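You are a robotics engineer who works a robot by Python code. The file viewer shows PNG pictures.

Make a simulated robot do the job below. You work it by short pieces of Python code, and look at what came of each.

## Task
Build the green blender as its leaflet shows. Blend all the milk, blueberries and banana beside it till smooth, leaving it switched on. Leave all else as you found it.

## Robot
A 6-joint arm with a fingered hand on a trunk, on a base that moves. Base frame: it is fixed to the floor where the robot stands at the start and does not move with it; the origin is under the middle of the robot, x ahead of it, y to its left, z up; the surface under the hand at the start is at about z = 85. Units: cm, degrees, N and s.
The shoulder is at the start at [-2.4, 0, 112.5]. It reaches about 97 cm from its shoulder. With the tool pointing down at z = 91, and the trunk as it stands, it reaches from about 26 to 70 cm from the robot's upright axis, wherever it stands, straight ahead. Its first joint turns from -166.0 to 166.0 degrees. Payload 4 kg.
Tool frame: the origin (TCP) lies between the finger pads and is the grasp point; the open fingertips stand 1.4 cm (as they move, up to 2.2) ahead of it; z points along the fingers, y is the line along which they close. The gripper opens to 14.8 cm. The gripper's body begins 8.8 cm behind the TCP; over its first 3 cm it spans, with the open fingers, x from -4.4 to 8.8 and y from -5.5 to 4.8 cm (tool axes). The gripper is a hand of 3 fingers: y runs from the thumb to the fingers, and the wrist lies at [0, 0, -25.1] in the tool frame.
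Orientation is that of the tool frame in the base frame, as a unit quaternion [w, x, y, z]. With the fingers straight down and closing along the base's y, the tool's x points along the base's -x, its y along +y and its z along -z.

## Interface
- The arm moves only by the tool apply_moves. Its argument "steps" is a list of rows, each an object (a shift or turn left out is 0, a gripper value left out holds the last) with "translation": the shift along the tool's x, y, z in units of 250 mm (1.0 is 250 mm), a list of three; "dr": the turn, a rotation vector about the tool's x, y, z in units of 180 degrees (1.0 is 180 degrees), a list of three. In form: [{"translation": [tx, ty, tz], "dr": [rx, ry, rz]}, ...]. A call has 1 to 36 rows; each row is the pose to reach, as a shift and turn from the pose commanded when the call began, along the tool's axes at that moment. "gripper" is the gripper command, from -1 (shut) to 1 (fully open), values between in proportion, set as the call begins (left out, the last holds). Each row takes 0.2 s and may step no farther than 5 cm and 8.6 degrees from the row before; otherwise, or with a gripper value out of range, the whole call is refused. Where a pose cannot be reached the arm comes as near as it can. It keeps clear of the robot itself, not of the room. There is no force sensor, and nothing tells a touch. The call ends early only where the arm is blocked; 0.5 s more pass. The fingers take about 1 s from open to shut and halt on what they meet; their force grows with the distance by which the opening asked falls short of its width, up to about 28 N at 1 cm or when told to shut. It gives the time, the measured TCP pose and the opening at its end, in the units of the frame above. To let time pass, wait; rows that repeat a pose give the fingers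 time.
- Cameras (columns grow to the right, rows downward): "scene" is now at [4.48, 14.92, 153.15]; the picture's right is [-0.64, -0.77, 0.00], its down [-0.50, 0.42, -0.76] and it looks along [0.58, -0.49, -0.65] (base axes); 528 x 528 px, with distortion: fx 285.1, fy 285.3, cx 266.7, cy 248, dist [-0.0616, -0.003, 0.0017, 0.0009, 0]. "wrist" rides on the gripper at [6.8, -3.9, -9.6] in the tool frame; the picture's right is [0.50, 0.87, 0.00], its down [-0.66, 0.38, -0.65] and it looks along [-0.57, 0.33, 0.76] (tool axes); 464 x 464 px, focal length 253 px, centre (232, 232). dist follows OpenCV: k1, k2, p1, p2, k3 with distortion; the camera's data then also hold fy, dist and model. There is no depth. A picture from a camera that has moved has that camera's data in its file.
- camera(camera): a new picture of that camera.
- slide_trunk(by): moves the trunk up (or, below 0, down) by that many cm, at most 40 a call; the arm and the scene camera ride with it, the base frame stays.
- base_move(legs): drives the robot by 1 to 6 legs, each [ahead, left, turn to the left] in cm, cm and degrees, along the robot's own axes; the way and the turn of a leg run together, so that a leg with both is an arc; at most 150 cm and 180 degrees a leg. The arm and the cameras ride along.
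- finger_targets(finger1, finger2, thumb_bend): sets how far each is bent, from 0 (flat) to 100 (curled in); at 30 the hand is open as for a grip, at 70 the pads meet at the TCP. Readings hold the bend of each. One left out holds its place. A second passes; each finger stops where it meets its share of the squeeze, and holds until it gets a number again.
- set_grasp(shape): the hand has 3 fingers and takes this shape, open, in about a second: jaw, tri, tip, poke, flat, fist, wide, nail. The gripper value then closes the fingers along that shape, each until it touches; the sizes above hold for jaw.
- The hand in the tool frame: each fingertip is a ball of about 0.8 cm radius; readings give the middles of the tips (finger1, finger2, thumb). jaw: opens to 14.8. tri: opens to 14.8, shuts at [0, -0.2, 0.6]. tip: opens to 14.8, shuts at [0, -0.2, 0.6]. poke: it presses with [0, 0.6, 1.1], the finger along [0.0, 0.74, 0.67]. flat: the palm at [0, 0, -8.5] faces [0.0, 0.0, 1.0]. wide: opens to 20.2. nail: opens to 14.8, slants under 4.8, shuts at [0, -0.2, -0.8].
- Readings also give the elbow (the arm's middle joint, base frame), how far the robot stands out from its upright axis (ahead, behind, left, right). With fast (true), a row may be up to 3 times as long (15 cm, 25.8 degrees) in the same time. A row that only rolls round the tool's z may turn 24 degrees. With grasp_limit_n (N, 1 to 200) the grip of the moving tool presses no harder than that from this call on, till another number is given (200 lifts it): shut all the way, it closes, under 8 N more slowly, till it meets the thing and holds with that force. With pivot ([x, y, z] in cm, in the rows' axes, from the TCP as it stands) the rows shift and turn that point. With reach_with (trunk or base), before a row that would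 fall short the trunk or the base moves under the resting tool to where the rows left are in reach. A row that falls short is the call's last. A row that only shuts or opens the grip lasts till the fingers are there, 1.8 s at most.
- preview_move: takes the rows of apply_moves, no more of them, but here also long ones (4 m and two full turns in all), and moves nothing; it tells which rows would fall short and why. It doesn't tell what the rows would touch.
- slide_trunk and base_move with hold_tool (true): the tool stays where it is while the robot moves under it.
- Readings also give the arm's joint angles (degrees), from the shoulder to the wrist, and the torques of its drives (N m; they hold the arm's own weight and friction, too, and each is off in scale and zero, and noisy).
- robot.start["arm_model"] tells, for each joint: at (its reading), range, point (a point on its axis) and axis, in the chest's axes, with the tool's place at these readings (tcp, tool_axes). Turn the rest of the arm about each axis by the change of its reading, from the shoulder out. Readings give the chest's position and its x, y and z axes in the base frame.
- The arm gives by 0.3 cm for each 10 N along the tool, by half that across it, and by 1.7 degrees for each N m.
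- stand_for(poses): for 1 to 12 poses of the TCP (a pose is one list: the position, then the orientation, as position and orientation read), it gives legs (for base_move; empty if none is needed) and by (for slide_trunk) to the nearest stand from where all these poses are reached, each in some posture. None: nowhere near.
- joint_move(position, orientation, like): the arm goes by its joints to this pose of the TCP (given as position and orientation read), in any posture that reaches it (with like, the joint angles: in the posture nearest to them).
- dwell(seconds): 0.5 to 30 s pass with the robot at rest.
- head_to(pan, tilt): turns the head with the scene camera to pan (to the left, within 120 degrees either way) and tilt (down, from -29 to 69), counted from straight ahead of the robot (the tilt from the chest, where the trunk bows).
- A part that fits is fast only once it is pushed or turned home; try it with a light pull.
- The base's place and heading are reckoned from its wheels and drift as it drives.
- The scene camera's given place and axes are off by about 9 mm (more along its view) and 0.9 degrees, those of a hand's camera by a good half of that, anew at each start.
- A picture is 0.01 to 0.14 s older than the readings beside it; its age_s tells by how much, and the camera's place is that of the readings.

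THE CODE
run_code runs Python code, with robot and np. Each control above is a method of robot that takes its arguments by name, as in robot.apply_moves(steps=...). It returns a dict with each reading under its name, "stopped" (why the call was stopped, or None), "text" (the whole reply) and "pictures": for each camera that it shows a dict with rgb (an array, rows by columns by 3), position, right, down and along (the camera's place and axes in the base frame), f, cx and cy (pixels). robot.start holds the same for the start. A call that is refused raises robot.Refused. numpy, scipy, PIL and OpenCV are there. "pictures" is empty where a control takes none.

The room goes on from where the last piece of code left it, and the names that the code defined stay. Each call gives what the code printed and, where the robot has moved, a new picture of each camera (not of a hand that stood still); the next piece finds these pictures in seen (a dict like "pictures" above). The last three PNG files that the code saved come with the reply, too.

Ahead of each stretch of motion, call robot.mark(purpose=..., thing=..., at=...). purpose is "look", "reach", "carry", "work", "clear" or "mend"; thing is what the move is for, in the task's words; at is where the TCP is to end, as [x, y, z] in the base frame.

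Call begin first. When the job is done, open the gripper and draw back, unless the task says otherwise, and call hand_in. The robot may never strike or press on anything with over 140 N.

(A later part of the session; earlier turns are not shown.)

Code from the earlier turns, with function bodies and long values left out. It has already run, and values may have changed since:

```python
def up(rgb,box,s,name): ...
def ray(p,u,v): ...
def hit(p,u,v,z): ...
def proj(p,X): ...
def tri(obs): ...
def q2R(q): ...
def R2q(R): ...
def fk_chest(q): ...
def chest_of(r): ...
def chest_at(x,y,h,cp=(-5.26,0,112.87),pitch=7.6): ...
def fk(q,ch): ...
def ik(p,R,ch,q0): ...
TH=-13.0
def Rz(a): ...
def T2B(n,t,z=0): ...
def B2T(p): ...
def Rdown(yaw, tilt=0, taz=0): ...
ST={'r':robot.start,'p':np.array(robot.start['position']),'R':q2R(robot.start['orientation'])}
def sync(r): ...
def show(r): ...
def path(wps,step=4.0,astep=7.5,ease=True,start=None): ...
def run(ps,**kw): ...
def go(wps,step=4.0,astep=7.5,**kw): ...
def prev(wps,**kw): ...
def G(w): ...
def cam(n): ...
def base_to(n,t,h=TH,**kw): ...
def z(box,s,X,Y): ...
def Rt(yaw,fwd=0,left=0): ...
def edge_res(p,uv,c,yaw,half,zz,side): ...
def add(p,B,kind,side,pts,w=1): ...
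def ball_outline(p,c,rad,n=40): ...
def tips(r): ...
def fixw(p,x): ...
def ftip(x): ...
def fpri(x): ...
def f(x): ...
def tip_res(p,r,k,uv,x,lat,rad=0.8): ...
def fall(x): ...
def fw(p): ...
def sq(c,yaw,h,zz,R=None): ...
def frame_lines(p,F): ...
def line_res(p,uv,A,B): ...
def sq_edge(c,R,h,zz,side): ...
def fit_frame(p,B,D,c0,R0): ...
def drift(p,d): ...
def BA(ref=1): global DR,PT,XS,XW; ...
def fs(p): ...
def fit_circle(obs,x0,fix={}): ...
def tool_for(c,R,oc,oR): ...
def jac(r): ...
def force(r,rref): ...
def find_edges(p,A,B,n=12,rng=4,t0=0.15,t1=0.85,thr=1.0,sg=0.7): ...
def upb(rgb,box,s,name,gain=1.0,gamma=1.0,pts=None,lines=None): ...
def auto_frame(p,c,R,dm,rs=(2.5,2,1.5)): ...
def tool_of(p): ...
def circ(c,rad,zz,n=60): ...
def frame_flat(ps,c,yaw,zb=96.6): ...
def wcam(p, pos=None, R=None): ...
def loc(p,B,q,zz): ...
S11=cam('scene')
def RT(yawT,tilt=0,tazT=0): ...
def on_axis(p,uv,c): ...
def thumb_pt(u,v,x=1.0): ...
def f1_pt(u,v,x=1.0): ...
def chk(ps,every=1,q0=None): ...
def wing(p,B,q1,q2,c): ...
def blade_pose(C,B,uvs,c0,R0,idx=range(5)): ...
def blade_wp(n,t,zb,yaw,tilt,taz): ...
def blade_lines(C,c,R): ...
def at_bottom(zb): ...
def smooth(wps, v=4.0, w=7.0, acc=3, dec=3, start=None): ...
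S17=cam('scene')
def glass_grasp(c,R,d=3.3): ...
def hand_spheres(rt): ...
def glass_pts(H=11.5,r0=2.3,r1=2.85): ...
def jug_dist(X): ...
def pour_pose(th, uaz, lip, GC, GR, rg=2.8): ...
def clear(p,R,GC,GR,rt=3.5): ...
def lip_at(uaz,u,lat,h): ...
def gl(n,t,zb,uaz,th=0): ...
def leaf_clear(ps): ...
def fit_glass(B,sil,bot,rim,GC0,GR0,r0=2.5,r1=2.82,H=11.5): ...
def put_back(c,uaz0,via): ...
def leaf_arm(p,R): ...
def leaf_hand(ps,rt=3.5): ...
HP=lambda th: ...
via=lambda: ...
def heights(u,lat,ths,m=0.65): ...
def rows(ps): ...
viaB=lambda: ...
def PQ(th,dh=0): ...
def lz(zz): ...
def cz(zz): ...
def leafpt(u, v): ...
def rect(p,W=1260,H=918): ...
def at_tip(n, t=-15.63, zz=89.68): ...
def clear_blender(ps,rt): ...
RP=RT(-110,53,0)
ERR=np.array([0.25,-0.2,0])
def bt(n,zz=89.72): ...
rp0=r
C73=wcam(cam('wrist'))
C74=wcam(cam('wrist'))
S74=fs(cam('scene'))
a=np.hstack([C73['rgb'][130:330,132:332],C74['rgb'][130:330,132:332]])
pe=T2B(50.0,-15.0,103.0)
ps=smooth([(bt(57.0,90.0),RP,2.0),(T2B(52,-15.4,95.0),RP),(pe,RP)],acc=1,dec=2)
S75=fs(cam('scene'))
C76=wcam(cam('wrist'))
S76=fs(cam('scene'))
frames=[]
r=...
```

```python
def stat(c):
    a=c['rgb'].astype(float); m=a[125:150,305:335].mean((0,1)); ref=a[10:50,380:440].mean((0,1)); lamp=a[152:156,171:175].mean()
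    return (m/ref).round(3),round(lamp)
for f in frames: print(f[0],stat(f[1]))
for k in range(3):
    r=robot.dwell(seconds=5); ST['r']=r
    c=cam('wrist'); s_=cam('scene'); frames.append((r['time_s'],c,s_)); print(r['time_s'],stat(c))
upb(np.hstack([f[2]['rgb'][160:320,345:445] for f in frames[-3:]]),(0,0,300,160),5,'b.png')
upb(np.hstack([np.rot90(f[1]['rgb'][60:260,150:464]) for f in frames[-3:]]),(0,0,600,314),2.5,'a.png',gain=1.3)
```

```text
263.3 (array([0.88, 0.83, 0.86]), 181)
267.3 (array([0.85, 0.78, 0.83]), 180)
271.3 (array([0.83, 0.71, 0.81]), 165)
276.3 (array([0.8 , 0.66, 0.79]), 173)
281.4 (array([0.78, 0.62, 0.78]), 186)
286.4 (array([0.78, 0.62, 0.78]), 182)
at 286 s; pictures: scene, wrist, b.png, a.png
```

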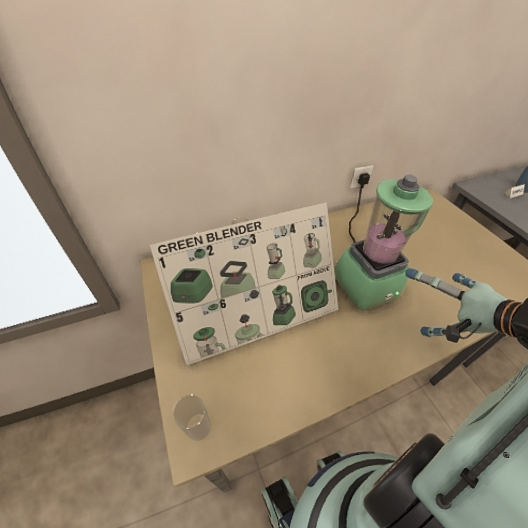

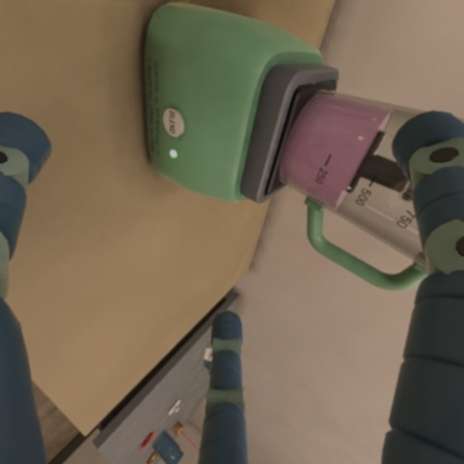

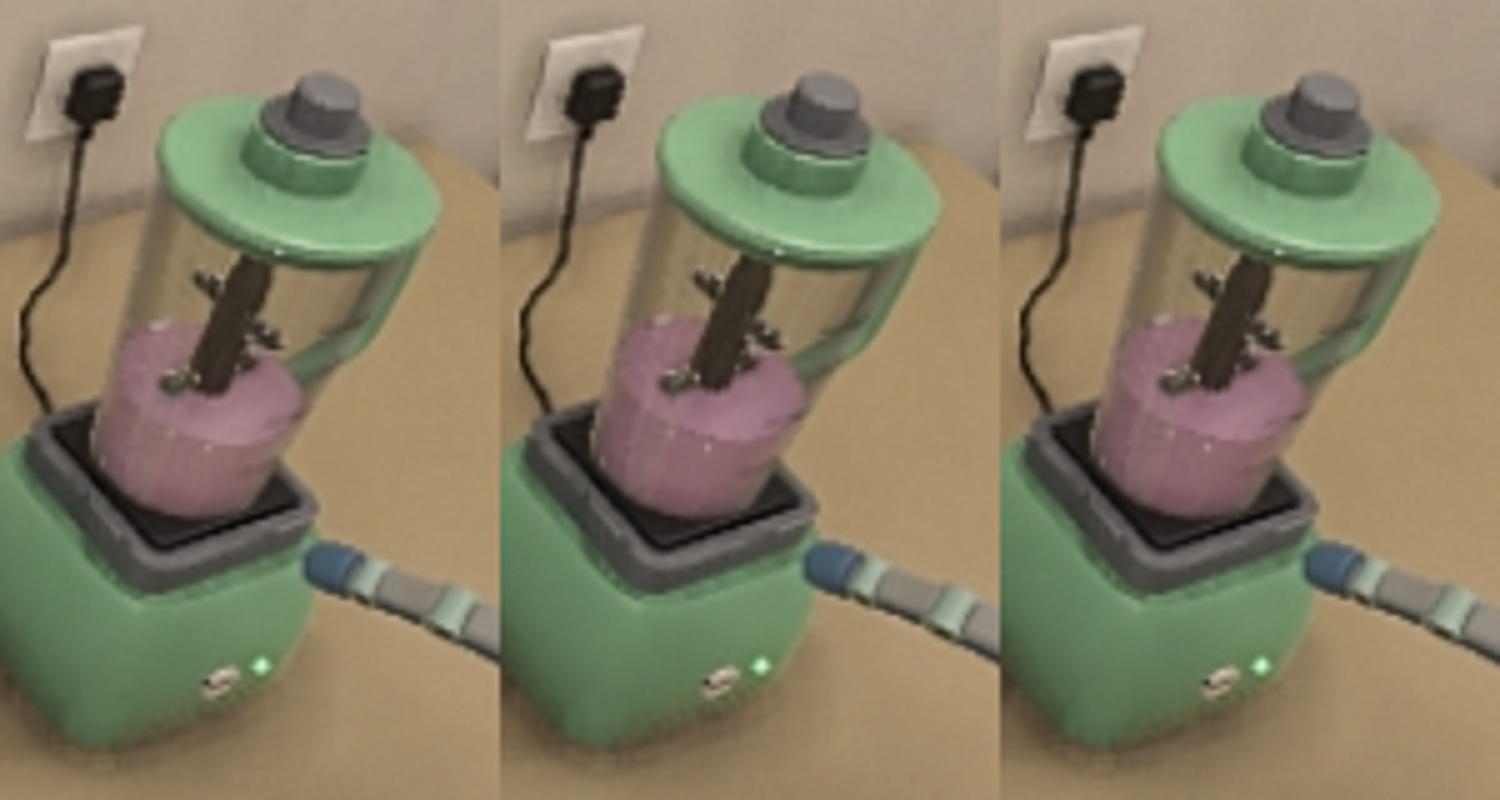

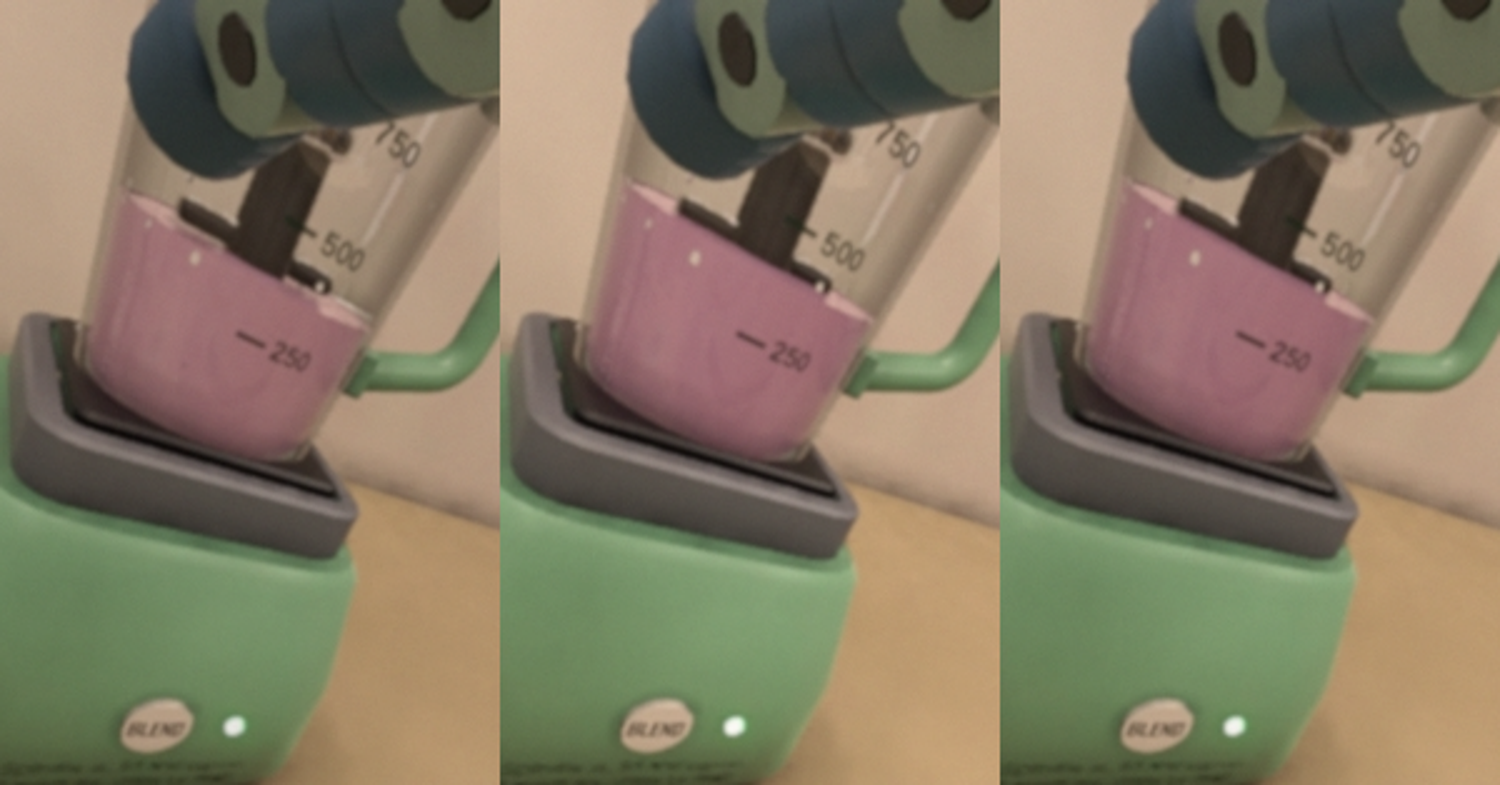

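```python
pe2=T2B(42.5,-17.0,108.0)
ps=smooth([(pe2,RP)],acc=1,dec=2); q=chk(ps,2); print(clear_blender(ps[-1:],8.2))
robot.mark(purpose="clear",thing="blender",at=pe2.tolist())
r=run(ps)
r=robot.dwell(seconds=3); ST['r']=r
C80=wcam(cam('wrist')); S80=fs(cam('scene'))
upb(S80['rgb'],(120,140,528,528),2.8,'a.png')
upb(np.hstack([p['rgb'][230:290,315:375] for p in (S11,S17,S80)]),(0,0,180,60),8,'b.png')
upb(np.ascontiguousarray(np.rot90(C80['rgb'])),(0,0,464,464),2.2,'c.png',gain=1.3)
```

```text
0 [ 48.5 -15.4 104. ] [  82.   12.  140.   82.   61. -128.] 0.0 wrist [ 28. -15. 119.]
2 [ 43.5 -16.7 107.3] [  92.    9.  137.   71.   67. -123.] 0.0 wrist [ 23. -17. 122.]
3 [ 42.5 -17.  108. ] [  94.    9.  136.   69.   68. -122.] 0.0 wrist [ 22. -17. 123.]
[[14.3, 18.1, 18.4, 15.4]]
t 287.7 pos [37.83, -26.14, 107.9] T [ 42.74 -16.96 107.9 ] q [0.296, 0.785, 0.428, 0.335] w 14.67 bend [30.0, 30.0, 30.0] stop None
  J [93.2, 9.1, 0.0, 135.7, 69.7, 68.3, -121.7] tq [0.63, -8.3, 0.26, -5.58, 0.42, 0.66, 0.04] base [28.49, 9.3, -13.0] trunk [-27.5, 4.2]
  err [ 0.24 -0.02 -0.1 ] rot [-0.08 -0.11  0.18]
at 291 s; pictures: scene, wrist, a.png, b.png, c.png
```

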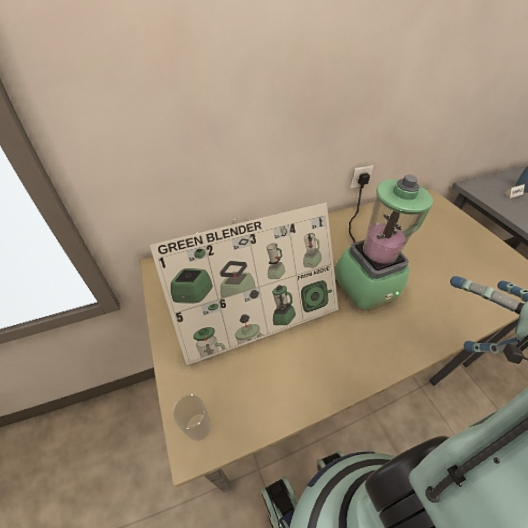

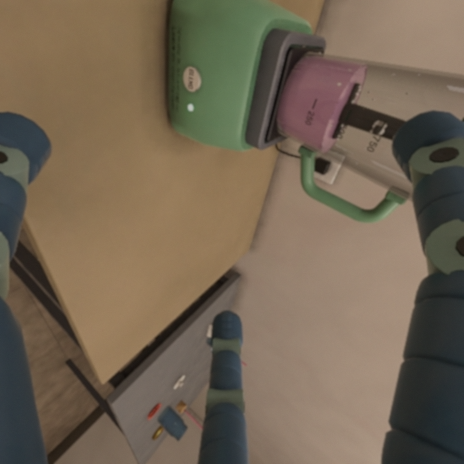

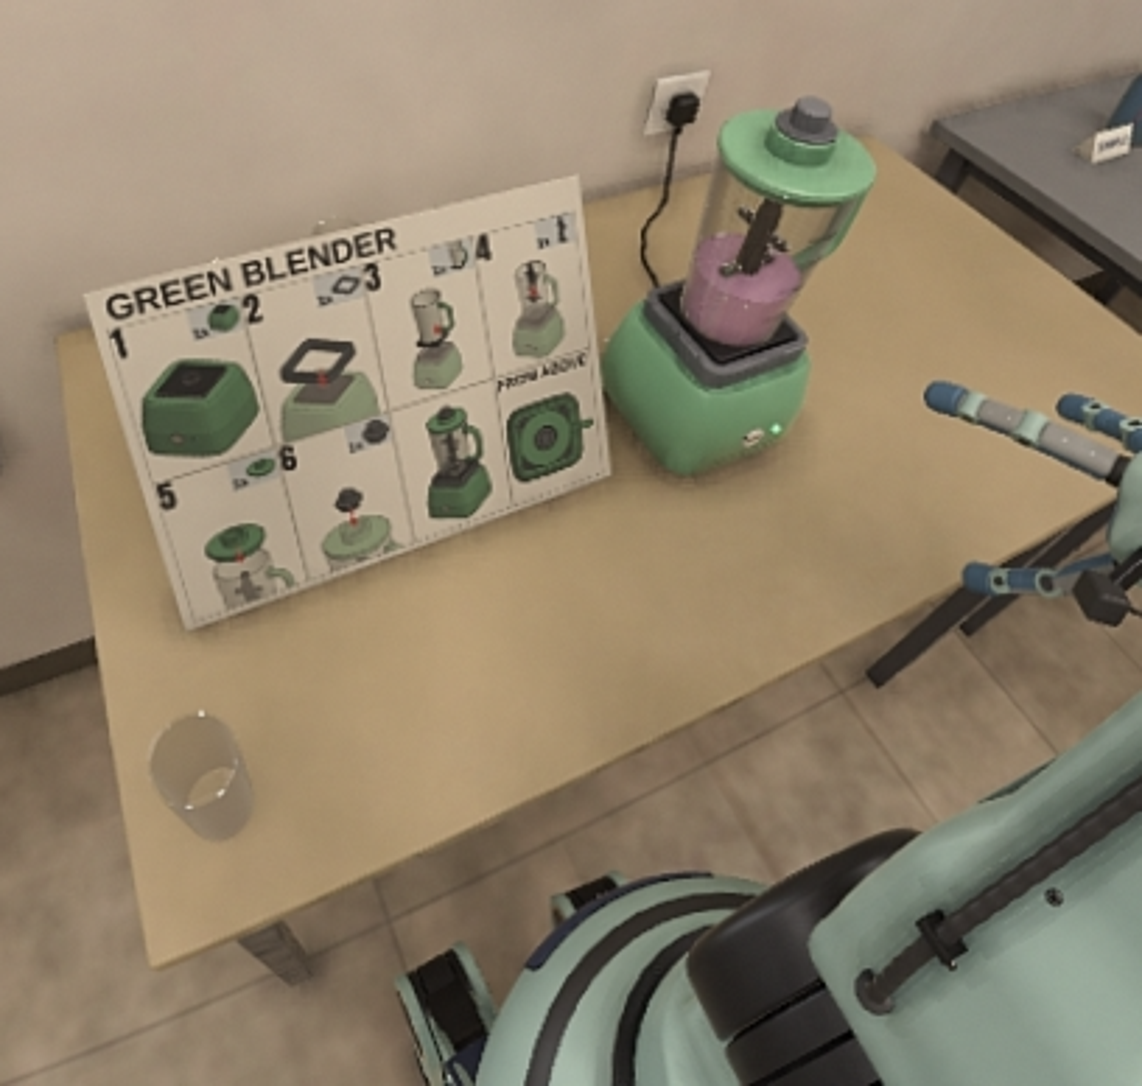

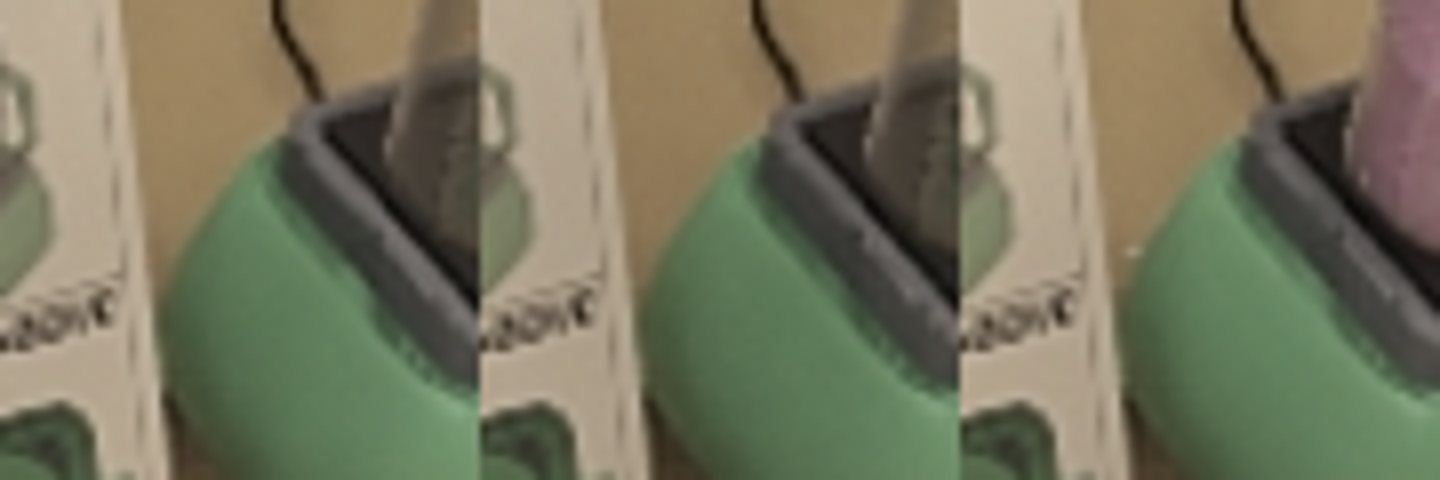

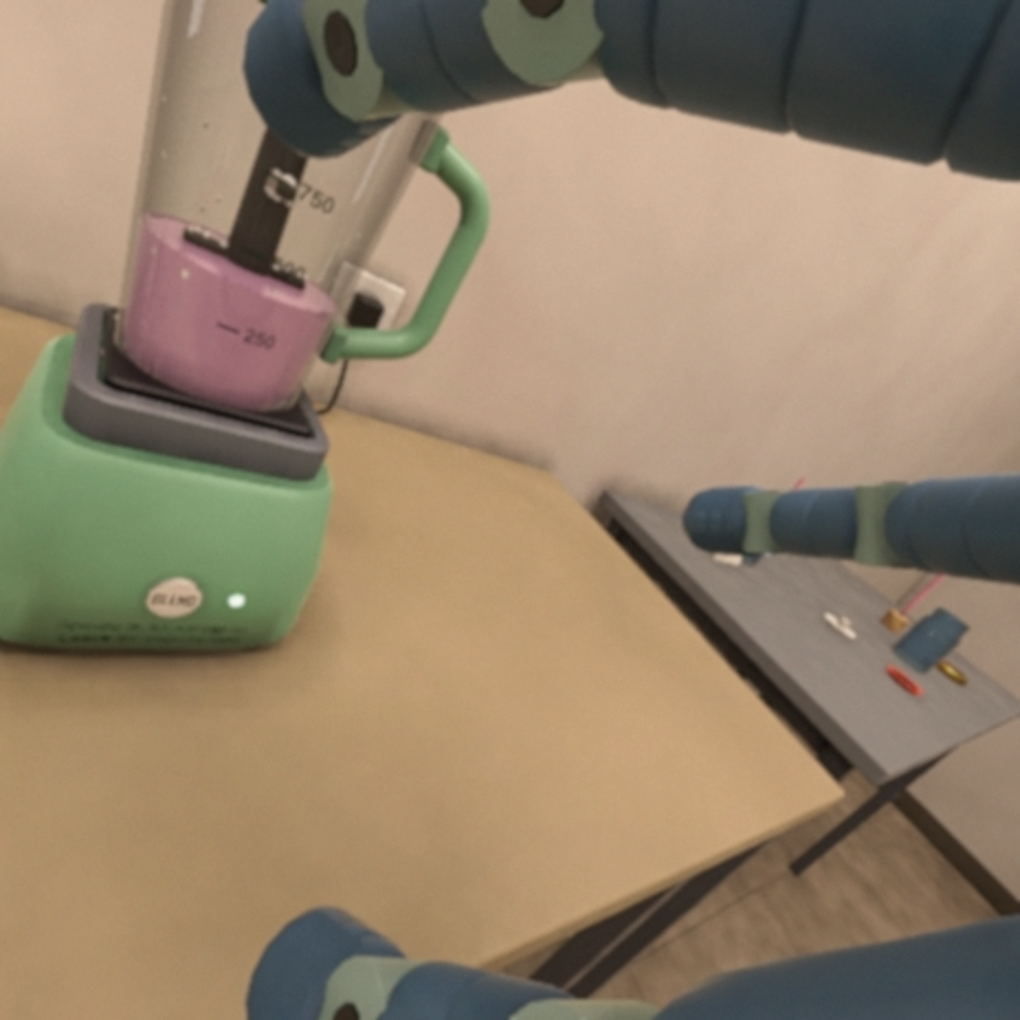

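Request:
hand_in()

```text
Handed in.
```

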